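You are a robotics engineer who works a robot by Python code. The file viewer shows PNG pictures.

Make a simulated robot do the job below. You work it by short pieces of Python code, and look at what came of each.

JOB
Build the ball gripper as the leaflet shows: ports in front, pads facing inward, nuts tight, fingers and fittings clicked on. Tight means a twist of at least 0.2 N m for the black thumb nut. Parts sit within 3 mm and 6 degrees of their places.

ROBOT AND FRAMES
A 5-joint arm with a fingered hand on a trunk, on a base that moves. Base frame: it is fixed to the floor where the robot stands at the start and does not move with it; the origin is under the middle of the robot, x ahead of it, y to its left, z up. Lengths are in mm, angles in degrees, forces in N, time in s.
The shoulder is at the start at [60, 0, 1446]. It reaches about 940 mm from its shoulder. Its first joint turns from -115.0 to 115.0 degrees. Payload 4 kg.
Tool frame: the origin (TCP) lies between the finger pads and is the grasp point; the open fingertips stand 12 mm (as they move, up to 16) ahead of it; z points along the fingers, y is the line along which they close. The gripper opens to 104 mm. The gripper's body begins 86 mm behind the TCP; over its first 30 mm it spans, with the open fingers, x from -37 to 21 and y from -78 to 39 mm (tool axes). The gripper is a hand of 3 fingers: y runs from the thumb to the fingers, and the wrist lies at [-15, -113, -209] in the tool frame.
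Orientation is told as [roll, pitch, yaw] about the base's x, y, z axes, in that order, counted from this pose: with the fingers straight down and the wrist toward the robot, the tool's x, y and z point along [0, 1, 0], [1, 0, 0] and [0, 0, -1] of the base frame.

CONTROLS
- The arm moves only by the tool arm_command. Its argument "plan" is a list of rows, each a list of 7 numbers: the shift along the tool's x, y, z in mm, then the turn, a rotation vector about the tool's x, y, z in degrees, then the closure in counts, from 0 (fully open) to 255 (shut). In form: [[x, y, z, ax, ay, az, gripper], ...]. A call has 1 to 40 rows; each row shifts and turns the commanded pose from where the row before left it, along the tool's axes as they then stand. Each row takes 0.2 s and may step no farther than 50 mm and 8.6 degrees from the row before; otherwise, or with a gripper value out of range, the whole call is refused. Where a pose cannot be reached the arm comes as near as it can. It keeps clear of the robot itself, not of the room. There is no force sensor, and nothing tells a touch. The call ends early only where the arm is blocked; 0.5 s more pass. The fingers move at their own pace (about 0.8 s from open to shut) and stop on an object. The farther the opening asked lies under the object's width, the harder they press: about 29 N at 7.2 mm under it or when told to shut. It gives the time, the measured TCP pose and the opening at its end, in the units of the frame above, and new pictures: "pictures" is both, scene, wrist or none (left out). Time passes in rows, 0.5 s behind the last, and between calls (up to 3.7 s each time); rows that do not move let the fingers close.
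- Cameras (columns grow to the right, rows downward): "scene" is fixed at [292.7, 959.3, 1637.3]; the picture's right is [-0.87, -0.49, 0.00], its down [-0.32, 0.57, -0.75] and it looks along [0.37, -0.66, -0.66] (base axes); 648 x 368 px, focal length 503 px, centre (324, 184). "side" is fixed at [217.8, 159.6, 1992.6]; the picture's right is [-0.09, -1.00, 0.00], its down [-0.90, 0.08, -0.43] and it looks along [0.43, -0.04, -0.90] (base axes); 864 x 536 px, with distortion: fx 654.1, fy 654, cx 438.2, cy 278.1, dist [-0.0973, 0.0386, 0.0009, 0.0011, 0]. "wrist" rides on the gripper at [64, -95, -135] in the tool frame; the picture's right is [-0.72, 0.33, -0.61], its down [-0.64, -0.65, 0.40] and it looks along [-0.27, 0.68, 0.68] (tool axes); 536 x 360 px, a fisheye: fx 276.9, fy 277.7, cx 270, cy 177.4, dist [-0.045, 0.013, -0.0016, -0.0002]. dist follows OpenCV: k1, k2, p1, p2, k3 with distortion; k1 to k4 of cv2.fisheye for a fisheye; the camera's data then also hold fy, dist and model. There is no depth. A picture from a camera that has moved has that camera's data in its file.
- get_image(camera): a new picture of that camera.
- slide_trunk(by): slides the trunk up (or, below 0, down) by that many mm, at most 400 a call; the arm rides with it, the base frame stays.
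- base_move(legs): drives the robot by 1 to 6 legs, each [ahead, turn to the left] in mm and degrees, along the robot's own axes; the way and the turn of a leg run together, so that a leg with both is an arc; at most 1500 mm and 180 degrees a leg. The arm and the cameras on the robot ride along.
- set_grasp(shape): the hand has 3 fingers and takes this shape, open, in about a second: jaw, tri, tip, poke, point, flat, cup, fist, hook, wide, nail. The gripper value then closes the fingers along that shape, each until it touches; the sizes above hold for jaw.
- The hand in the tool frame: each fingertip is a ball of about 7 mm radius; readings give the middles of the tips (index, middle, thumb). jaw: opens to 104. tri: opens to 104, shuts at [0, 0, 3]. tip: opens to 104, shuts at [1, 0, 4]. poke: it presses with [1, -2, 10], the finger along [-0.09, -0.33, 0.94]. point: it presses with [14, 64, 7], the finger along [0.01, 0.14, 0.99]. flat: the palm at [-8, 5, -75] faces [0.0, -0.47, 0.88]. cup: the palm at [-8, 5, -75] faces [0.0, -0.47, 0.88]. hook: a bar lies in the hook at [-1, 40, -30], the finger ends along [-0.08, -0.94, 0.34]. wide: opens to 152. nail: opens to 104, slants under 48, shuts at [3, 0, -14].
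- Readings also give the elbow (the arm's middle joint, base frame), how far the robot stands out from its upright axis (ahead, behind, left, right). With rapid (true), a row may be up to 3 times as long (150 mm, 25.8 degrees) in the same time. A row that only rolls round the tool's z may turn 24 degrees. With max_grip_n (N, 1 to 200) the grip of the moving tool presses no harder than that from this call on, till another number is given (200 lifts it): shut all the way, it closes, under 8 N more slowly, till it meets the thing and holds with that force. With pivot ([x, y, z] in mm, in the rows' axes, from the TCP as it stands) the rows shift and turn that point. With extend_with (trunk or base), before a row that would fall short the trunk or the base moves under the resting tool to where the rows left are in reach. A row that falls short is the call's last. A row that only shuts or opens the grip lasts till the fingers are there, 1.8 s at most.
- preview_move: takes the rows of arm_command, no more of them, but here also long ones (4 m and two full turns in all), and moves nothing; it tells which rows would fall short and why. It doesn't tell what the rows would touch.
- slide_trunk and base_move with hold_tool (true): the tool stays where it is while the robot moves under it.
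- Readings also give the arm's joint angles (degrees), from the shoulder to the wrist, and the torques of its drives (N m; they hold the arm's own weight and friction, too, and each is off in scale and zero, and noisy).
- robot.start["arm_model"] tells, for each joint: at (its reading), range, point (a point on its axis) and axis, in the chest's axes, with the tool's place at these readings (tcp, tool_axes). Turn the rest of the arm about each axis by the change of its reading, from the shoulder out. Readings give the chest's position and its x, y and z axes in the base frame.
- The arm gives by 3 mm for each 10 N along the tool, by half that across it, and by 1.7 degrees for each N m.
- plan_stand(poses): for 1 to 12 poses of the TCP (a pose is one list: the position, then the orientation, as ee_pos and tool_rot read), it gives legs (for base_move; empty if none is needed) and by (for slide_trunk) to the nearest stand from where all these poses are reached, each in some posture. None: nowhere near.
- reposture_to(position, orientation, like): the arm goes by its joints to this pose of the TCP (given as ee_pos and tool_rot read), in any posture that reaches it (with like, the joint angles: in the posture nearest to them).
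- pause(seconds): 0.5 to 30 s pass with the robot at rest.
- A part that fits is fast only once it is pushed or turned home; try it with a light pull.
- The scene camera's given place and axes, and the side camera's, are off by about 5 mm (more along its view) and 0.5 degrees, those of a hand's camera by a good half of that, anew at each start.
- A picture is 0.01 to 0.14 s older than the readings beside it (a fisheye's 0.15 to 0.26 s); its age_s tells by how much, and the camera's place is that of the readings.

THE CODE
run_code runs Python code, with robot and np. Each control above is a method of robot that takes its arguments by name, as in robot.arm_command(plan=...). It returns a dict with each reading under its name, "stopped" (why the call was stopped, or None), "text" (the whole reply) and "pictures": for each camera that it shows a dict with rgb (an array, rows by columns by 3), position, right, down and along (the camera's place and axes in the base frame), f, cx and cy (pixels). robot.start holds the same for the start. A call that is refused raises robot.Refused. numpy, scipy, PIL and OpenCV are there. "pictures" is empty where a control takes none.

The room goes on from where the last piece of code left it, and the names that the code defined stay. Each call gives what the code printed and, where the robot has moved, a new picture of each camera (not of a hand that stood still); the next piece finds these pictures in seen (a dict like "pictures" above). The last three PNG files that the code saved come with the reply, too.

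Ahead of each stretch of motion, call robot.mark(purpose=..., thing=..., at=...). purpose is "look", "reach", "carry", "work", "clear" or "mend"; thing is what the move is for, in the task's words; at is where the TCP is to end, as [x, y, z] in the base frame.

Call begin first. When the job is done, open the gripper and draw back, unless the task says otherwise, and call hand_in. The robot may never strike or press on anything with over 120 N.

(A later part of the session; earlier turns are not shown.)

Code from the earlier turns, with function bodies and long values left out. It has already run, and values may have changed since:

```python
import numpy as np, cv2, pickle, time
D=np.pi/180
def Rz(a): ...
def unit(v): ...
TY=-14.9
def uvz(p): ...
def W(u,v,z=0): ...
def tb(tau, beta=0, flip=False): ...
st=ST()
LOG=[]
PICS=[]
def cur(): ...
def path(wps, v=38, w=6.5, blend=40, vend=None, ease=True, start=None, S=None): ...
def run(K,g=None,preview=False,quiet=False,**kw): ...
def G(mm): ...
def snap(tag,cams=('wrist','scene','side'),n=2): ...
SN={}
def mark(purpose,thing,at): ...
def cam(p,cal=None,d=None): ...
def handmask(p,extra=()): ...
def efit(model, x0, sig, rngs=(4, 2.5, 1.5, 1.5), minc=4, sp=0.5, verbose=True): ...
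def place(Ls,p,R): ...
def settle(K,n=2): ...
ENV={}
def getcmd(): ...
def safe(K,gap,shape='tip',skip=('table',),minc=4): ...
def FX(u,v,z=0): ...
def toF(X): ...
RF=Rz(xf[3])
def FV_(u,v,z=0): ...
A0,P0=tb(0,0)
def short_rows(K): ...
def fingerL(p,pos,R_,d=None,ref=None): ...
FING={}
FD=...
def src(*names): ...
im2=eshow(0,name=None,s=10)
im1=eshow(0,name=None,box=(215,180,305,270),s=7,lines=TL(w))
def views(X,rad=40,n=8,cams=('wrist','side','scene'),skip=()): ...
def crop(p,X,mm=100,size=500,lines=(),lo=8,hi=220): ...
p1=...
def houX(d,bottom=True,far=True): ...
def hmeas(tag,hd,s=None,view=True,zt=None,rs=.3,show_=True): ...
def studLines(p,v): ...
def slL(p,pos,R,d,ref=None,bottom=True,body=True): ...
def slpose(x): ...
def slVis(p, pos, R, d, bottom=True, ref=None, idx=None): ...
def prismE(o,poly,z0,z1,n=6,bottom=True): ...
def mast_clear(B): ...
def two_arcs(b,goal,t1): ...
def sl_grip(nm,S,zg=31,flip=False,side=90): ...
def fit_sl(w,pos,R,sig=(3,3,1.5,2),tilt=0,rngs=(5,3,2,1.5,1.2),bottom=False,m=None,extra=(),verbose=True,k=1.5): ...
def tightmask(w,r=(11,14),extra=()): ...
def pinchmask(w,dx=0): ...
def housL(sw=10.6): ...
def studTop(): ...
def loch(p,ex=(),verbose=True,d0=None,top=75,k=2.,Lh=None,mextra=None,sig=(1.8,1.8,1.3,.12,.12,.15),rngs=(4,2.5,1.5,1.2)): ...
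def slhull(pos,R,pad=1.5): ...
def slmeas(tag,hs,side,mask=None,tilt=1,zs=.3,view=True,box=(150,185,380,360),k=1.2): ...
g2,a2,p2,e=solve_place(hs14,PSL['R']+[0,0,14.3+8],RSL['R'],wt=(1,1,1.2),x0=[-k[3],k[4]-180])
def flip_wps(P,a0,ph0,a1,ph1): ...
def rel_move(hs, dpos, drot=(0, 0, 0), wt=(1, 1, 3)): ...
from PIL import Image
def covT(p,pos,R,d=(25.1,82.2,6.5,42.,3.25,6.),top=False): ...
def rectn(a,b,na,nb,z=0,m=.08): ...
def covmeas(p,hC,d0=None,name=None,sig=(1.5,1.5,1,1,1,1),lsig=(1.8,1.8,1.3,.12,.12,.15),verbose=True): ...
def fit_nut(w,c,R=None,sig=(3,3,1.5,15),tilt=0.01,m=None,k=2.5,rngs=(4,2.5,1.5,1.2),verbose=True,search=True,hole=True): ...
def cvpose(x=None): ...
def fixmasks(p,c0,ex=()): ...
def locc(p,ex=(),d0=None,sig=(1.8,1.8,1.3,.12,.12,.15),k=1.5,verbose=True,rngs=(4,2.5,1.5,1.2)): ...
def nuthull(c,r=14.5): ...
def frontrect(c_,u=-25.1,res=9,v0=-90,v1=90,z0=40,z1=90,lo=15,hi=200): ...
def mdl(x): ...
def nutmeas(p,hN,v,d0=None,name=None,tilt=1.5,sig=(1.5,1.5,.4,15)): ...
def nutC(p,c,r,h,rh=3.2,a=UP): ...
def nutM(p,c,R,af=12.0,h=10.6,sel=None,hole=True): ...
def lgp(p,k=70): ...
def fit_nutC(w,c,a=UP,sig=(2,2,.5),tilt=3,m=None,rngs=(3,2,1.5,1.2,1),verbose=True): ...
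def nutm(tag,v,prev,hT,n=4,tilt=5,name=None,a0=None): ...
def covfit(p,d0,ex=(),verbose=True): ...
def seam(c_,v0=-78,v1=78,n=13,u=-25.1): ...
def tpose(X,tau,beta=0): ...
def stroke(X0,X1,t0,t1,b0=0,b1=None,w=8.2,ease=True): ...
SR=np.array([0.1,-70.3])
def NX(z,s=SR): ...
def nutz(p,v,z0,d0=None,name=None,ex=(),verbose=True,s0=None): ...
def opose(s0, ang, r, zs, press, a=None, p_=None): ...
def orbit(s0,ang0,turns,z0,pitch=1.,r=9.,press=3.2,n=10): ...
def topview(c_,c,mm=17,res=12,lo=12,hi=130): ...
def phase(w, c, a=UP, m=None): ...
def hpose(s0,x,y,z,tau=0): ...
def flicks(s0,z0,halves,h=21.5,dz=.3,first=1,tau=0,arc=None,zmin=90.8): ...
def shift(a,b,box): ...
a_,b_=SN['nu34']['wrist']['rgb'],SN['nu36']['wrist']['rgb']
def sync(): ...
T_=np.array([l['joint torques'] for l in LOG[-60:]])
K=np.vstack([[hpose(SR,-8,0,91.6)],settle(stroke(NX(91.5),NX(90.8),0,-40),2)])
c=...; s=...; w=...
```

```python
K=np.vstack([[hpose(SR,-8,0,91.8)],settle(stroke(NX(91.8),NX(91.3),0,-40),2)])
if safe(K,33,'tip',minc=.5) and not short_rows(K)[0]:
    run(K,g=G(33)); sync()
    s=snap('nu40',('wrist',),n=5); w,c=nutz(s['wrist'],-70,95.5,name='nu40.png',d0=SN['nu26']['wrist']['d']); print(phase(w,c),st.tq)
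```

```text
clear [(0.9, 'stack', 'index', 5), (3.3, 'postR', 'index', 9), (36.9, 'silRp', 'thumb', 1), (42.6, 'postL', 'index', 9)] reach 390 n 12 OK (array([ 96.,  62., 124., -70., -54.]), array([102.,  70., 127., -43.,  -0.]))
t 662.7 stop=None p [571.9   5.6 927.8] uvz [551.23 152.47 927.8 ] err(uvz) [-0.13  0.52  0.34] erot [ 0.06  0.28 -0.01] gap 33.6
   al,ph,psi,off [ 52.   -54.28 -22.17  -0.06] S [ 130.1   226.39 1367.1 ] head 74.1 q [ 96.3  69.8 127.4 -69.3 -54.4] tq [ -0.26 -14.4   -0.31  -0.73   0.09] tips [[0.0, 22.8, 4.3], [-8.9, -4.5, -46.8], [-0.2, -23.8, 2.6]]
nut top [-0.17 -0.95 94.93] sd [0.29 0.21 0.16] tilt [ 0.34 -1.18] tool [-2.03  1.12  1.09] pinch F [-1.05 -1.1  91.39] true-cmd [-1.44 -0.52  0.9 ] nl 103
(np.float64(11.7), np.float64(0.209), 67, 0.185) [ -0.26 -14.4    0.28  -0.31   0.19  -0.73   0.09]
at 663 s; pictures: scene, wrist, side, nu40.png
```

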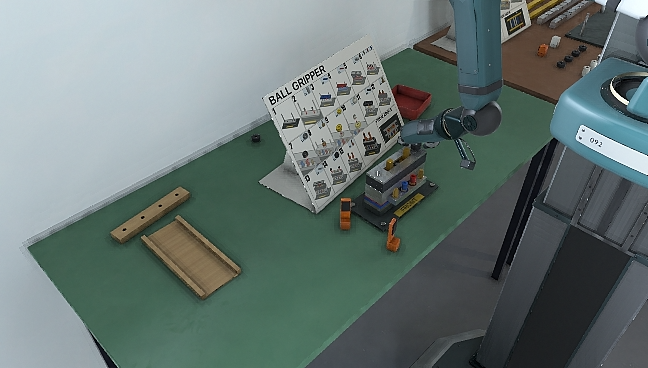

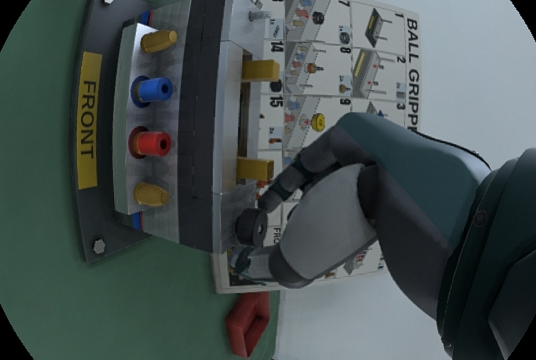

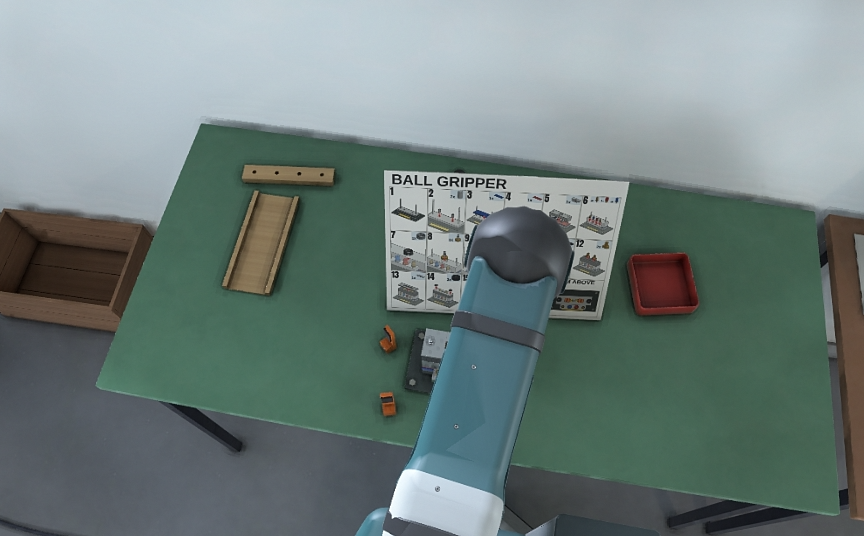

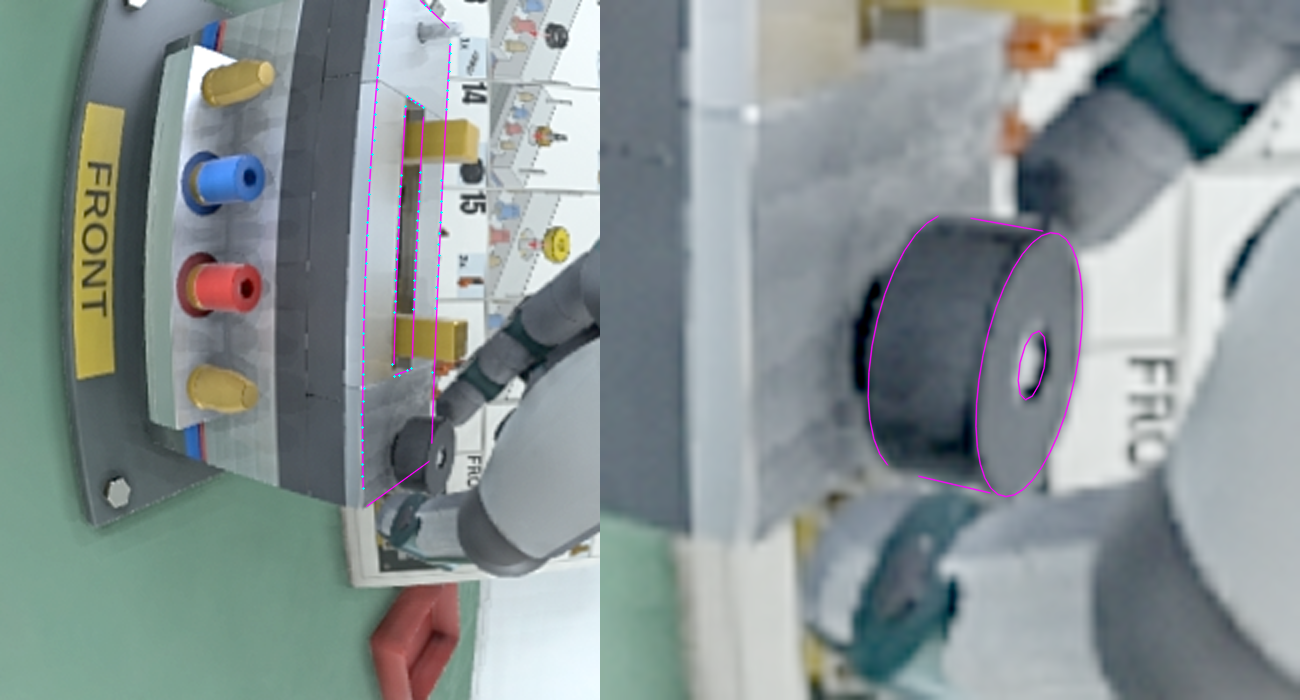

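```python
BIAS=np.array([-.8,0,.8])
k0=tpose(NX(90.7),-40)
run(np.array([k0]*3),g=255,max_grip_n=200); print(st.tq)
run(settle(stroke(NX(90.7),NX(90.7),-40,0,w=7),2)); print(st.tq); sync()
s=snap('nu41',('wrist',),n=5); w,c=nutz(s['wrist'],-70,95.3,name='nu41.png'); print(phase(w,c))
```

```text
t 663.8 stop=None p [573.3   5.7 926.6] uvz [552.56 152.92 926.6 ] err(uvz) [ 0.7   0.68 -0.26] erot [ 0.14  0.33 -0.05] gap 21.3
   al,ph,psi,off [ 51.93 -54.07 -21.94  -0.19] S [ 130.5   225.66 1366.7 ] head 74.1 q [ 96.2  70.  127.1 -69.1 -54.2] tq [ -0.13 -14.19   0.56  -0.69   0.02] tips [[0.7, 14.6, 3.0], [-9.1, -4.0, -49.1], [-0.4, -17.7, 1.7]]
[ -0.13 -14.19   0.36   0.56   0.18  -0.69   0.02]
t 666.5 stop=None p [574.7   4.6 927.2] uvz [554.19 152.22 927.2 ] err(uvz) [ 1.43  1.85 -0.18] erot [-0.02 -0.1   0.34] gap 16.1
   al,ph,psi,off [ 37.1   -0.02 -26.73   0.02] S [ 130.36  225.42 1366.72] head 74.1 q [100.8  62.  124.3 -43.4  -0.1] tq [ -0.85 -15.48  -0.34  -0.53   0.32] tips [[0.6, 16.1, 3.6], [-7.8, -1.8, -59.0], [-4.8, -17.8, 2.2]]
[ -0.85 -15.48   0.42  -0.34   0.14  -0.53   0.32]
re-anchored [-0.44  0.43  0.22]
nut top [ 0.2  -0.26 95.57] sd [0.22 0.28 0.42] tilt [2.24 1.1 ] tool [-2.14  0.14 -0.86] pinch F [ 0.92  2.29 91.11] true-cmd [0.45 2.16 0.99] nl 119
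(np.float64(15.9), np.float64(0.159), 50, 0.151)
at 667 s; pictures: scene, wrist, side, nu41.png
```

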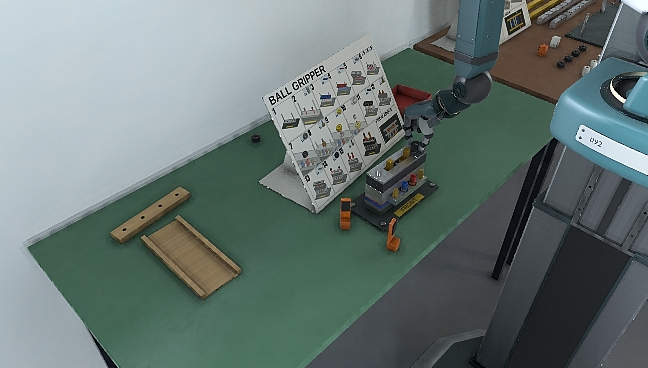

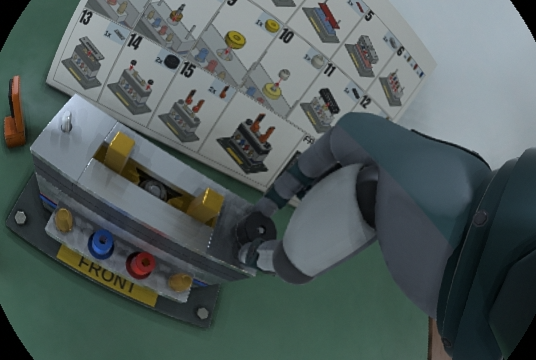

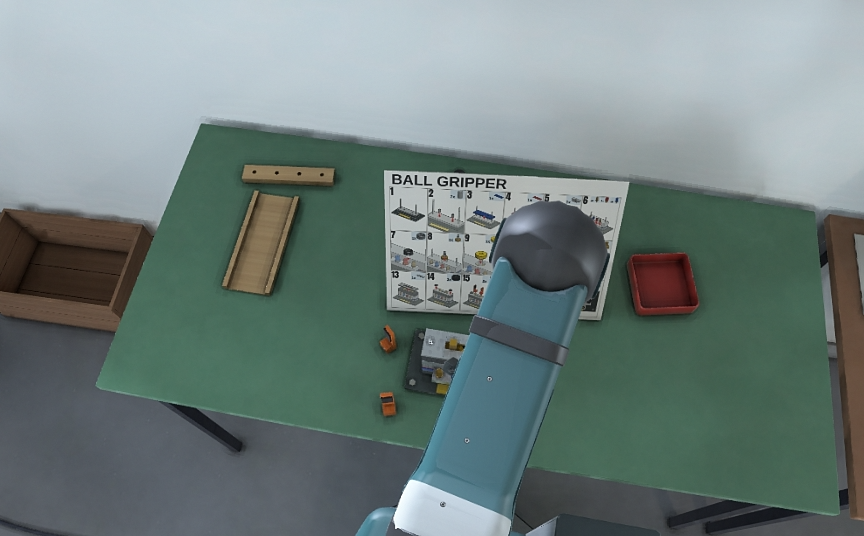

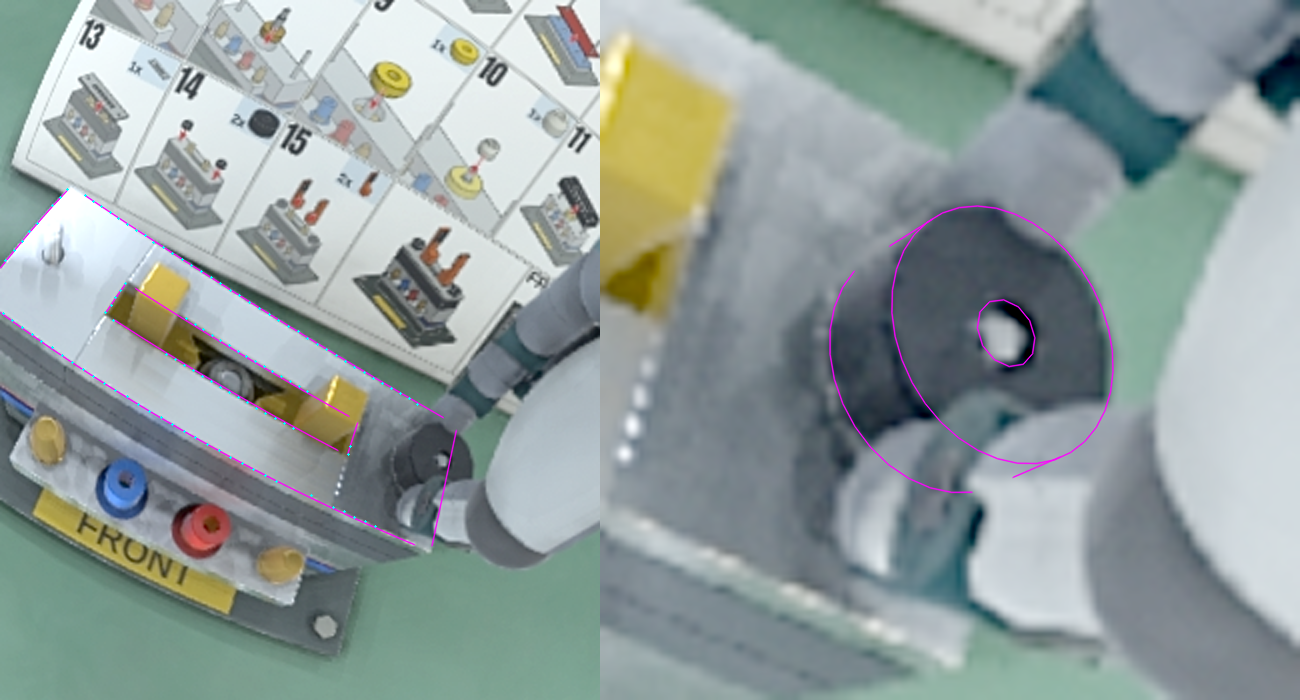

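```python
run(settle(stroke(NX(90.7),NX(90.7),0,20,w=6),2)); print(st.tq); sync()
s=snap('nu42',('wrist',),n=5); w,c=nutz(s['wrist'],-70,95.3,name='nu42.png'); print(phase(w,c))
```

```text
t 668.8 stop=None p [580.1   0.5 928.1] uvz [560.47 149.65 928.1 ] err(uvz) [ 8.6  -0.01  1.1 ] erot [-0.02 -0.5  -0.02] gap 4.9
   al,ph,psi,off [ 41.86  31.28 -29.22   0.04] S [ 132.67  226.45 1366.39] head 74.1 q [103.2  65.3 125.5 -52.8  31.4] tq [ 1.73 -7.9   9.4   2.58 -0.46] tips [[1.1, 5.2, 3.5], [-8.2, -3.4, -58.8], [12.0, 13.1, -8.1]]
[ 1.73 -7.9   0.5   9.4   0.17  2.58 -0.46]
re-anchored [ 0.57 -0.55  0.59]
nut top [ 0.27  0.4  94.92] sd [0.18 0.28 0.69] tilt [0.05 3.52] tool [-4.41 -7.56 -2.01] pinch F [10.51  0.56 91.37] true-cmd [9.02 1.41 0.88] nl 129
(np.float64(7.0), np.float64(0.117), 61, 0.134)
at 669 s; pictures: scene, wrist, side, nu42.png
```

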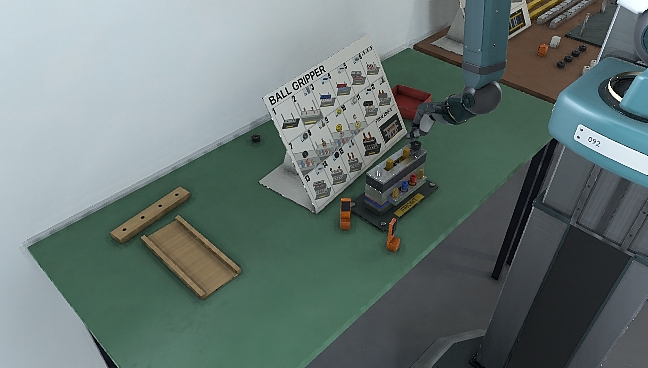

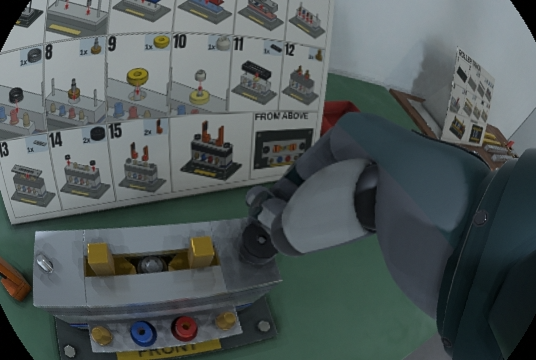

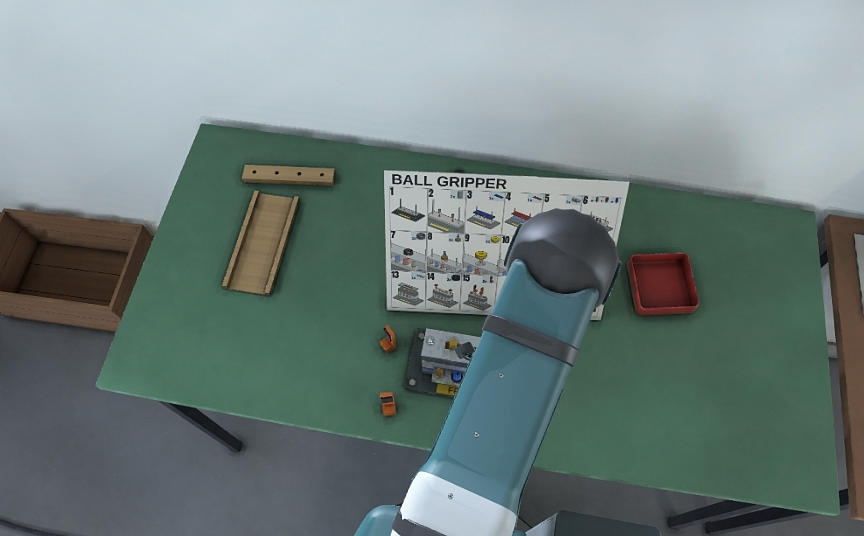

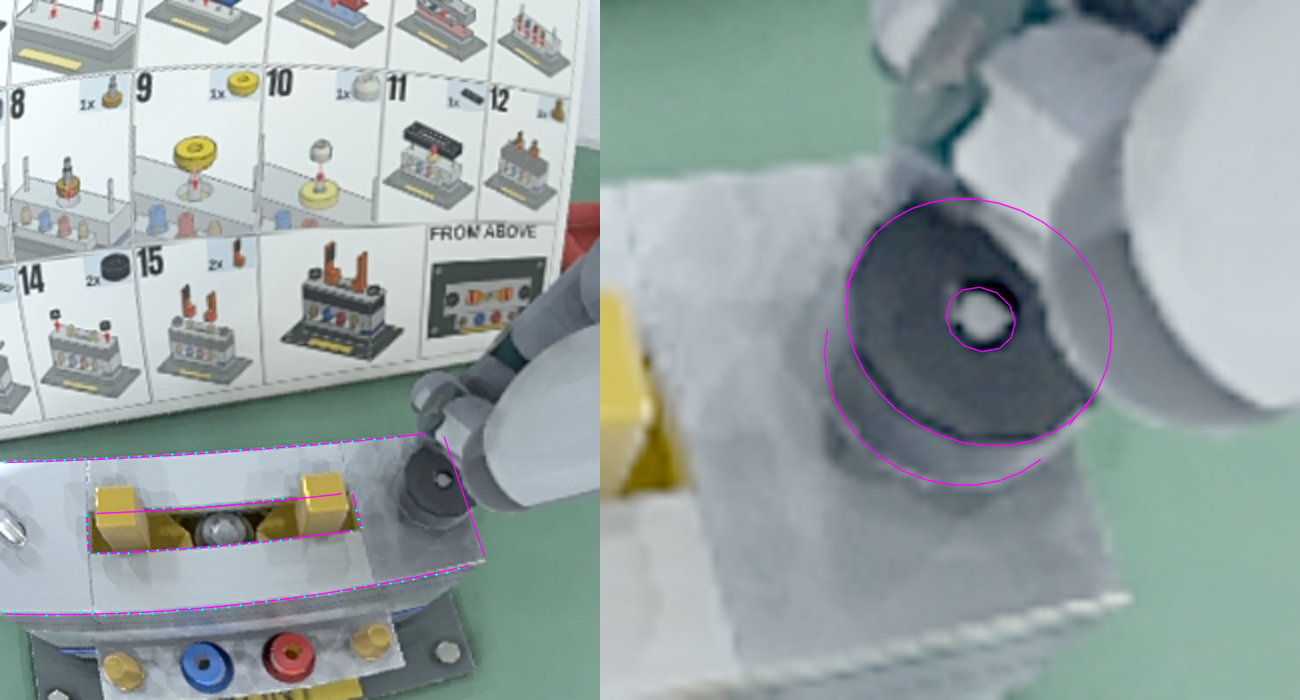

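```python
k=cur(); a,p_=tb(10)
gl=st.cp+FV_(0,0,55)
mark('clear','black thumb nut',gl)
K=np.vstack([np.r_[k[:3]+FV_(2,0,1),k[3:]],np.r_[k[:3]+FV_(4,0,5),k[3:]],np.r_[k[:3]+FV_(4,0,12),k[3:]]])
K=np.vstack([K,settle(path([(gl,A0,P0)],v=22,start=K[-1]),2)])
run(K,g=G(40)); sync()
s=snap('nu43',n=4); w,c=nutz(s['wrist'],-70,95.3,name='nu43.png'); print(phase(w,c))
for i,l in enumerate(LOG):
    if 100<=i<=206 and abs(uvz(np.array(l['chest position']))[0]-420)<60 or i in(62,63,196,197,204,205): print(i,l['clock'],uvz(np.array(l['ee_pos'])).round(0),l['shape'],l['finger_gap'],'ch',uvz(np.array(l['chest position'])).round(0),round(l['robot x, y, heading'][2]-TY),np.array(l['joint angles'])[[0,1,3,5,6]]) if (uvz(np.array(l['ee_pos']))[0]>700 or i in(62,63,196,205)) else None
```

```text
t 671.2 stop=None p [571.7   3.5 982. ] uvz [551.58 150.39 982.  ] err(uvz) [-0.86  1.28 -0.58] erot [ 0.27 -0.16 -0.02] gap 39.4
   al,ph,psi,off [ 37.1    0.42 -27.1    0.06] S [ 130.36  225.42 1365.2 ] head 74.1 q [101.3  51.8 130.3 -39.1   0.3] tq [ -0.07 -14.23  -1.86  -0.58   0.01] tips [[0.6, 27.0, 4.3], [-8.3, -3.1, -47.2], [-0.8, -29.6, 2.9]]
nut top [ 0.46  0.2  96.14] sd [0.17 0.26 0.52] tilt [ 1.66 -0.36] tool [ 0.94  0.63 52.81] pinch F [  0.07  -0.32 145.35] true-cmd [-0.5   1.24  0.25] nl 133
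(np.float64(5.5), np.float64(0.135), 139, 0.153)
62 132.5 [552. 223. 979.] tip 98.0 ch [ 154.  291. 1444.] 91 [108.8  67.2 123.  -49.1 -22.2]
63 137.6 [374. 127. 978.] tip 98.0 ch [ 415.  529. 1446.] 5 [108.8  67.2 123.  -49.1 -22.2]
100 225.1 [915. 699. 836.] tip 10.1 ch [ 418.  529. 1445.] 5 [-14.2  91.   92.8 -40.9   0.1]
113 249.1 [909. 746. 841.] tip 27.8 ch [ 418.  530. 1444.] 5 [-19.6  90.3  91.3 -38.8   0.2]
114 250.3 [910. 747. 838.] tip 25.4 ch [ 417.  530. 1444.] 5 [-19.9  90.9  90.4 -38.5   0.1]
115 251.8 [910. 747. 838.] tip 8.9 ch [ 417.  530. 1444.] 5 [-19.9  90.9  90.4 -38.5   0.1]
150 355.7 [966. 225. 893.] tip 48.8 ch [ 423.  507. 1442.] 1 [ 33.2  83.2  82.4 -17.5  -0.1]
151 357.4 [983. 212. 818.] tip 41.5 ch [ 423.  507. 1442.] 1 [ 32.8  98.3  64.9 -20.   -8.3]
152 358.6 [984. 216. 813.] tip 37.5 ch [ 423.  507. 1442.] 1 [ 32.5  99.   64.2 -20.   -8.5]
153 359.9 [984. 216. 813.] tip 28.8 ch [ 423.  507. 1442.] 1 [ 32.5  99.   64.2 -20.   -8.5]
196 432.6 [553. 218. 912.] tri 29.8 ch [ 423.  507. 1442.] 1 [ 80.6  83.8 128.4 -69.3  -0.1]
197 437.0 [915. 481. 846.] tri 97.4 ch [ 423.  507. 1442.] 1 [  5.9  87.9 100.7 -44.5 -10.9]
198 446.5 [916. 491. 821.] tri 91.7 ch [ 423.  508. 1442.] 1 [  6.2  93.1  95.5 -44.8   9.4]
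199 455.4 [917. 502. 821.] tri 91.5 ch [ 423.  508. 1442.] 1 [  4.7  93.1  95.5 -44.9   9.6]
200 457.5 [945. 490. 821.] tri 49.6 ch [ 423.  508. 1442.] 1 [  6.2  91.5  89.5 -32.   10.5]
201 459.2 [948. 494. 822.] tri 38.9 ch [ 423.  508. 1442.] 1 [  5.6  91.6  89.1 -31.5  10.6]
202 460.1 [948. 495. 821.] tri 31.4 ch [ 422.  508. 1442.] 1 [  5.6  91.5  89.2 -31.3  10.6]
203 461.3 [948. 495. 835.] tri 26.2 ch [ 423.  508. 1442.] 1 [  5.4  89.3  91.9 -32.4  10.6]
204 463.3 [904. 503. 885.] tri 25.9 ch [ 423.  508. 1442.] 1 [  4.7  79.7 106.5 -34.3   7.3]
205 469.6 [550. 156. 961.] tri 25.2 ch [ 423.  507. 1442.] 1 [ 84.   67.7 127.1 -43.1  12.3]
at 671 s; pictures: scene, wrist, side, nu43.png
```

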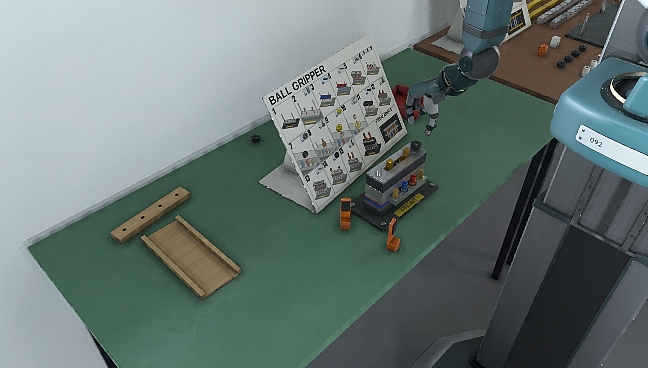

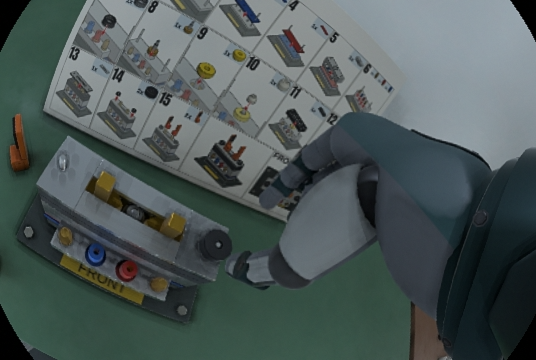

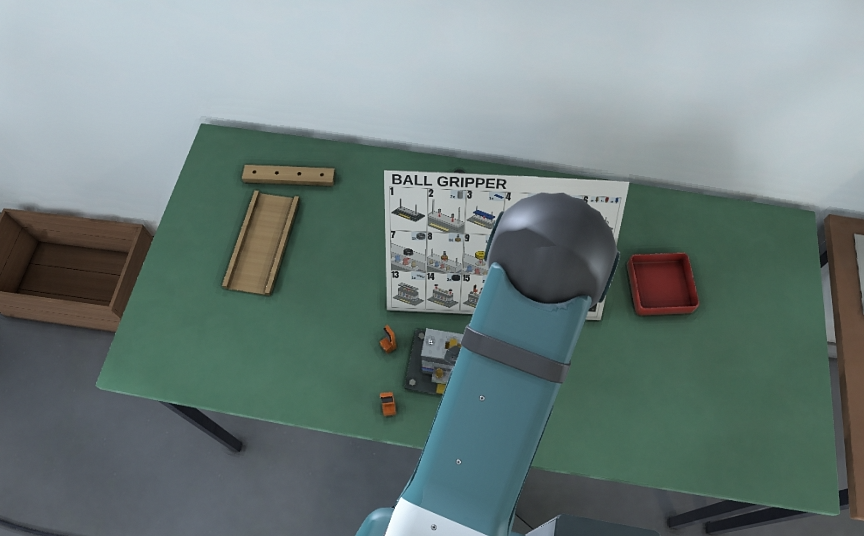

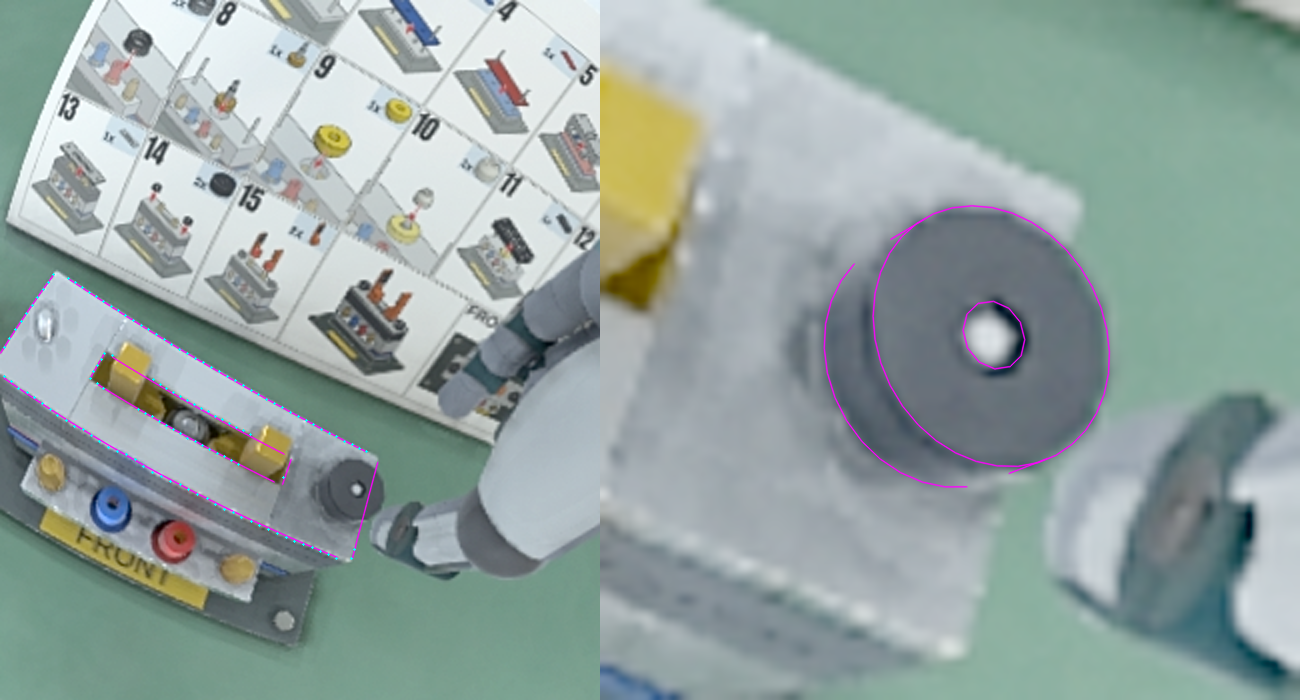

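```python
ENV['nutR']=(FX(0,-70.3,88),RF,np.array([12.3,12.3,7.5]))
src('fingerL'); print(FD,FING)
F1=W(575,376,830); F2=W(452,351,830)
v1=views(F1,n=40); v2=views(F2,n=40)
def pick_div(vs,X,n):
    sel=[]
    for v in vs:
        d_=unit(X-cam(PICS[v[1]])['position'])
        if all(d_@e>np.cos(12*D) for e in []) and all(d_@e<np.cos(12*D) for _,e in sel): sel.append((v,d_))
    return [v for v,_ in sel][:n]
v1=pick_div(views(F1,n=200),F1,8); v2=pick_div(views(F2,n=200),F2,8); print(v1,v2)
ims=[crop(PICS[v[1]],F1+[0,0,5],48,450,lo=10,hi=230) for v in v1]; Image.fromarray(np.vstack([np.hstack(ims[:4]),np.hstack(ims[4:8])])).save('fg1.png')
ims=[crop(PICS[v[1]],F2+[0,0,5],48,450,lo=10,hi=230) for v in v2]; Image.fromarray(np.vstack([np.hstack(ims[:4]),np.hstack(ims[4:8])])).save('fg2.png')
```

```text
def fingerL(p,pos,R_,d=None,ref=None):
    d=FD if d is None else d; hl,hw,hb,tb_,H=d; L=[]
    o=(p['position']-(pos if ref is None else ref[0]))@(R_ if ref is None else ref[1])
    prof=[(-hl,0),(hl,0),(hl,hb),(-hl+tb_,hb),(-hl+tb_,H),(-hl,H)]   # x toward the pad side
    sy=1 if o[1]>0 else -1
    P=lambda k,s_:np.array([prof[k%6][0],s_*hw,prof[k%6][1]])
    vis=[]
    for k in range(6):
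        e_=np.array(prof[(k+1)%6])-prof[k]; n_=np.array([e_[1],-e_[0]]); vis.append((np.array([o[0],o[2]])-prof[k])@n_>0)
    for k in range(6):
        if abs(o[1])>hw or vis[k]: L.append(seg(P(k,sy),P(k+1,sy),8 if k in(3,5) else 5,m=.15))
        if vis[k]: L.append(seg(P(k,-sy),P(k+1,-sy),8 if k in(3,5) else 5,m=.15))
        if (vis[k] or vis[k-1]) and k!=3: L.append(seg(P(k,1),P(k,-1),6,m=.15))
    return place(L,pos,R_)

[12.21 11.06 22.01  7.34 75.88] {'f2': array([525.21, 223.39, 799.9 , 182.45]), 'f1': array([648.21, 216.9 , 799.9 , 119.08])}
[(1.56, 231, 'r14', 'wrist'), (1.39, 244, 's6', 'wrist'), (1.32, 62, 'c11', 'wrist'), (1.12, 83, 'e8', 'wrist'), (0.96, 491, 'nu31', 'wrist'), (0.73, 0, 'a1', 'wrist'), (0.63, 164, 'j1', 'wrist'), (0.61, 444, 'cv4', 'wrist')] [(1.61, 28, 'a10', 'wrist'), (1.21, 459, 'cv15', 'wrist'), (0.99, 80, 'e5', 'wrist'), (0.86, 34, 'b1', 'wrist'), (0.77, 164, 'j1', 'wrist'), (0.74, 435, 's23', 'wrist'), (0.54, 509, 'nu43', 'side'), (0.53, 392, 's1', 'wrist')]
at 671 s; pictures: fg1.png, fg2.png
```

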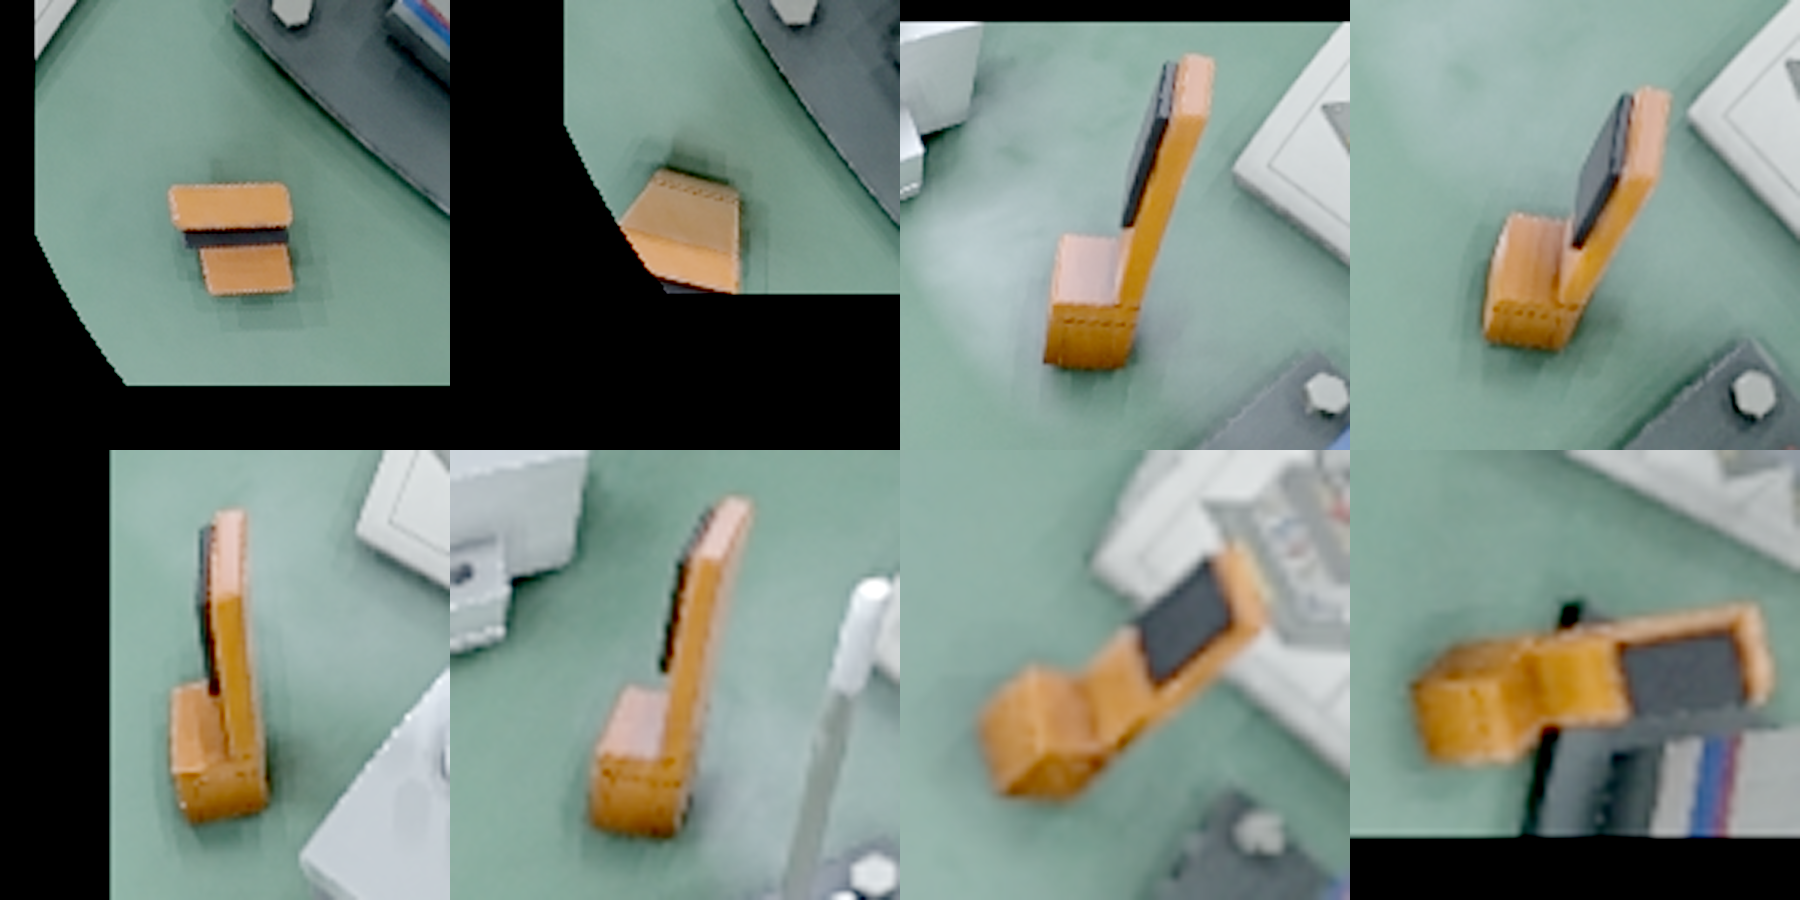

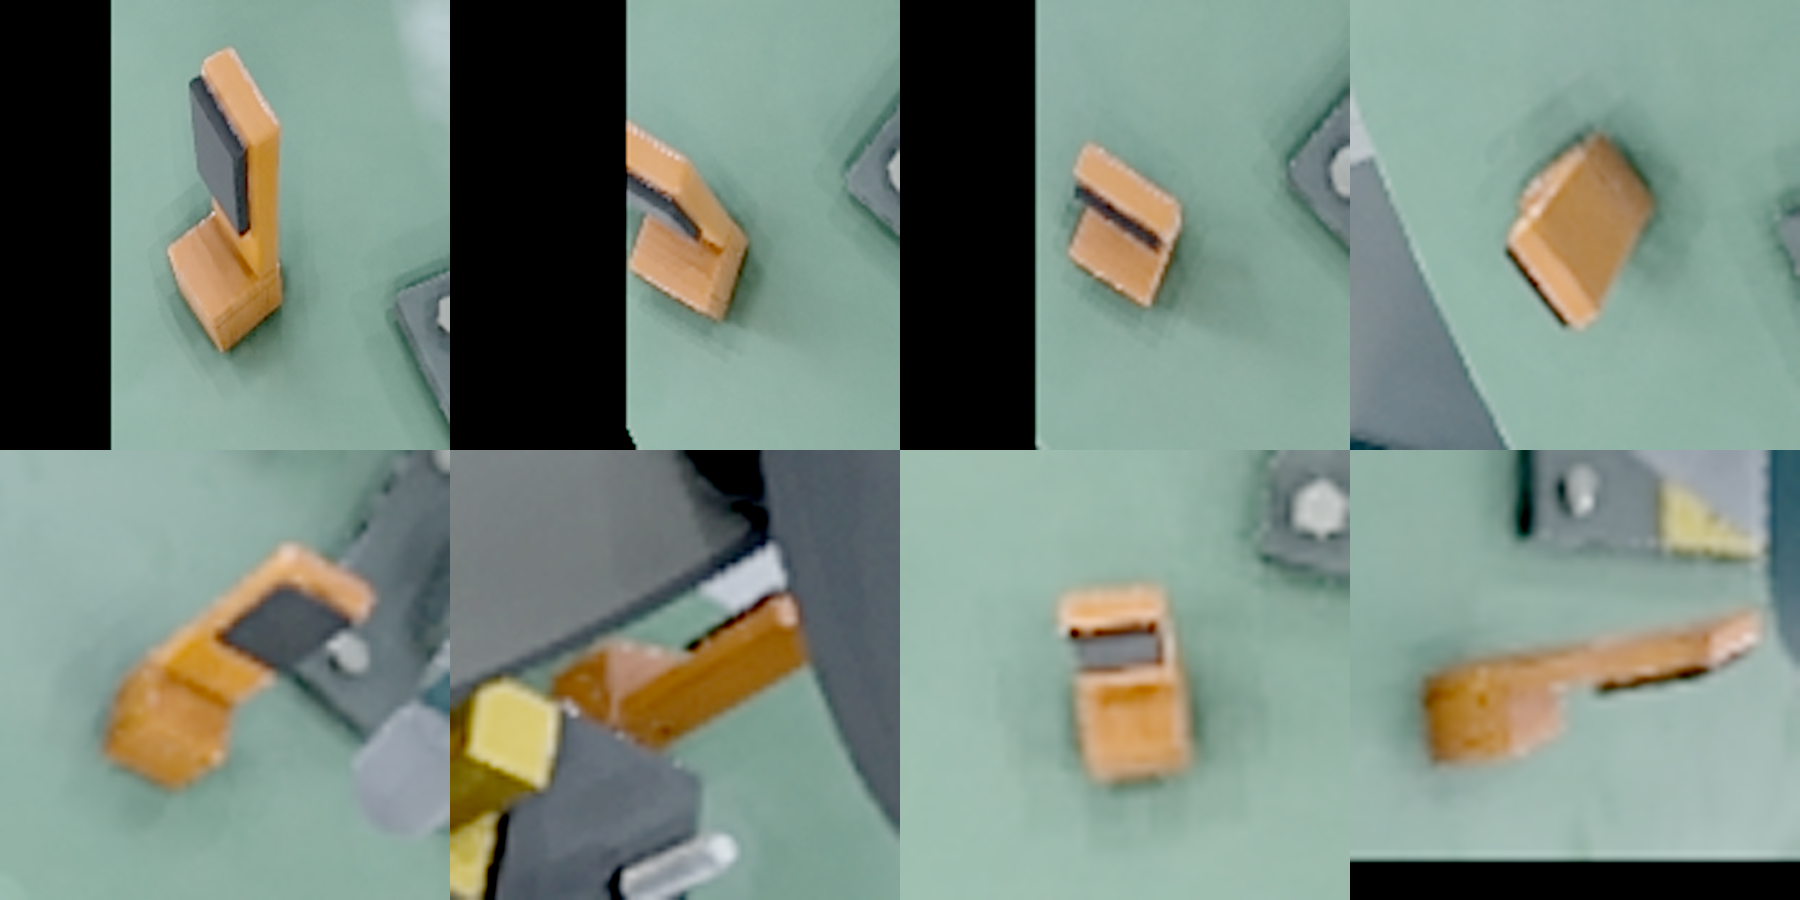

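```python
def fingM(p,pos,R_,d=None,pad=True):
    # part-frame polylines for this view; x toward the pad side, origin under the block's middle
    d=FD if d is None else d; L=[(l-pos)@R_ for l in fingerL(p,pos,R_,d)]
    return L
def fitF(views_,pos,yaw,free=False):
    cs=[cam(q) for q in views_]; ms=[handmask(c_) for c_ in cs]; R_=Rz(yaw); n=len(cs)
    def mdl(x):
        d=FD+x[3:8]; P=pos+np.r_[x[:2],0]; Rr=Rz(yaw+x[2])
        return [(c_,fingerL(c_,P+x[8+3*i:11+3*i],Rr,d,ref=(pos,R_)),ms[i]) for i,c_ in enumerate(cs)]
    sg=1. if free else .01
    x=efit(mdl,np.zeros(8+3*n),np.r_[4,4,6,[sg]*5,[1.,1.,.8]*n],rngs=(4,2.5,1.5,1.2),verbose=False)
    print(uvz(pos+np.r_[x[:2],0]),'yaw table',yaw+x[2]-TY,'dims',FD+x[3:8],'sd',efit.sd[:8].round(2))
    return pos+np.r_[x[:2],0],yaw+x[2],FD+x[3:8]
vs1=[PICS[i] for i in (231,62,83,491,0)]+[SN[t]['wrist'] for t in ('cv9','cv11','cv15','cv16')]
vs2=[PICS[i] for i in (28,80,34)]+[SN[t]['wrist'] for t in ('cv9','cv11','cv16')]+[SN['nu43']['side']]
for it in range(2):
    p1,y1,d1=fitF(vs1,FING['f1'][:3],FING['f1'][3],True); FING['f1']=np.r_[p1,y1]
im1=[crop(efit.M[i][0],p1+[0,0,35],48,450,lines=efit.M[i][1],lo=10,hi=230) for i in (0,1,2,5)]
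for it in range(2):
    p2,y2,d2=fitF(vs2,FING['f2'][:3],FING['f2'][3],True); FING['f2']=np.r_[p2,y2]
im2=[crop(efit.M[i][0],p2+[0,0,35],48,450,lines=efit.M[i][1],lo=10,hi=230) for i in (0,1,2,3)]
Image.fromarray(np.vstack([np.hstack(im1),np.hstack(im2)])).save('fg3.png')
```

```text
Traceback (most recent call last):
  File "code429", line 17, in <module>
    p1,y1,d1=fitF(vs1,FING['f1'][:3],FING['f1'][3],True); FING['f1']=np.r_[p1,y1]
             ~~~~^^^^^^^^^^^^^^^^^^^^^^^^^^^^^^^^^^^^^^^
  File "code429", line 11, in fitF
    x=efit(mdl,np.zeros(8+3*n),np.r_[4,4,6,[sg]*5,[1.,1.,.8]*n],rngs=(4,2.5,1.5,1.2),verbose=False)
  File "code66", line 5, in gn
    f=res(x); J=np.stack([(res(x+h*e)-f)/h for e in np.eye(len(x))],1)
ValueError: operands could not be broadcast together with shapes (83,2) (72,2)
at 671 s; pictures: none, as the robot has not moved
```

```python
def fingE(o,d=None,dref=None):
    # part-frame edges seen from o (camera in the part frame)
    d=FD if d is None else d; dref=d if dref is None else dref
    pr=lambda d:[(-d[0],0),(d[0],0),(d[0],d[2]),(-d[0]+d[3],d[2]),(-d[0]+d[3],d[4]),(-d[0],d[4])]
    prof,pref=pr(d),pr(dref); hw=d[1]; sy=1 if o[1]>0 else -1; L=[]
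    P=lambda k,s_:np.array([prof[k%6][0],s_*hw,prof[k%6][1]])
    ln=lambda a,b,n:a+np.linspace(.15,.85,n)[:,None]*(b-a)
    vis=[]
    for k in range(6):
        e_=np.array(pref[(k+1)%6])-pref[k]; vis.append((np.array([o[0],o[2]])-pref[k])@np.array([e_[1],-e_[0]])>0)
    side=abs(o[1])>dref[1]+8
    for k in range(6):
        n=12 if k in(3,5) else 6
        if k==3:   # below the pad only, on the far side
            if side: L.append(ln(P(3,sy),P(4,sy),n))
            if vis[3]: L.append(ln(P(3,-sy),P(3,-sy)+[0,0,16],4))
        else:
            if (side and k!=0) or vis[k] or (side and k==0): L.append(ln(P(k,sy),P(k+1,sy),n))
            if vis[k]: L.append(ln(P(k,-sy),P(k+1,-sy),n))
        if (vis[k] or vis[k-1]) and k!=3: L.append(ln(P(k,1),P(k,-1),6))
    return L
def fitF(views_,pos,yaw,free=False):
    cs=[cam(q) for q in views_]; ms=[handmask(c_) for c_ in cs]; R_=Rz(yaw); n=len(cs); os_=[(c_['position']-pos)@R_ for c_ in cs]
    def mdl(x):
        d=FD+x[3:8]; P=pos+np.r_[x[:2],0]; Rr=Rz(yaw+x[2])
        return [(c_,place(fingE(os_[i],d,FD),P+x[8+3*i:11+3*i],Rr),ms[i]) for i,c_ in enumerate(cs)]
    sg=1. if free else .01
    x=efit(mdl,np.zeros(8+3*n),np.r_[4,4,6,[sg]*5,[1.,1.,.8]*n],rngs=(4,2.5,1.5,1.2),verbose=False)
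    print(uvz(pos+np.r_[x[:2],0]),'yaw table',yaw+x[2]-TY,'dims',FD+x[3:8],'sd',efit.sd[:8].round(2))
    return pos+np.r_[x[:2],0],yaw+x[2],FD+x[3:8]
for it in range(2):
    p1,y1,d1=fitF(vs1,FING['f1'][:3],FING['f1'][3],True); FING['f1']=np.r_[p1,y1]
im1=[crop(efit.M[i][0],p1+[0,0,35],48,450,lines=efit.M[i][1],lo=10,hi=230) for i in (0,1,2,5)]
for it in range(2):
    p2,y2,d2=fitF(vs2,FING['f2'][:3],FING['f2'][3],True); FING['f2']=np.r_[p2,y2]
im2=[crop(efit.M[i][0],p2+[0,0,35],48,450,lines=efit.M[i][1],lo=10,hi=230) for i in (0,1,2,3)]
Image.fromarray(np.vstack([np.hstack(im1),np.hstack(im2)])).save('fg3.png')
```

```text
[569.99 377.17 799.9 ] yaw table 135.76471806817275 dims [10.92 10.64 23.31  6.83 78.05] sd [0.36 0.34 0.18 0.04 0.04 0.19 0.06 0.17]
[570.   377.17 799.9 ] yaw table 135.71343854184678 dims [10.9  10.64 23.31  6.83 78.07] sd [0.36 0.34 0.18 0.03 0.04 0.19 0.06 0.17]
[449.44 350.93 799.9 ] yaw table 195.26579467539042 dims [11.03 11.06 21.32  7.2  76.95] sd [0.38 0.38 0.21 0.05 0.04 0.39 0.07 0.31]
[449.45 350.95 799.9 ] yaw table 195.08961763690834 dims [11.02 11.06 21.29  7.2  76.99] sd [0.38 0.38 0.22 0.05 0.04 0.39 0.07 0.31]
at 671 s; pictures: fg3.png
```

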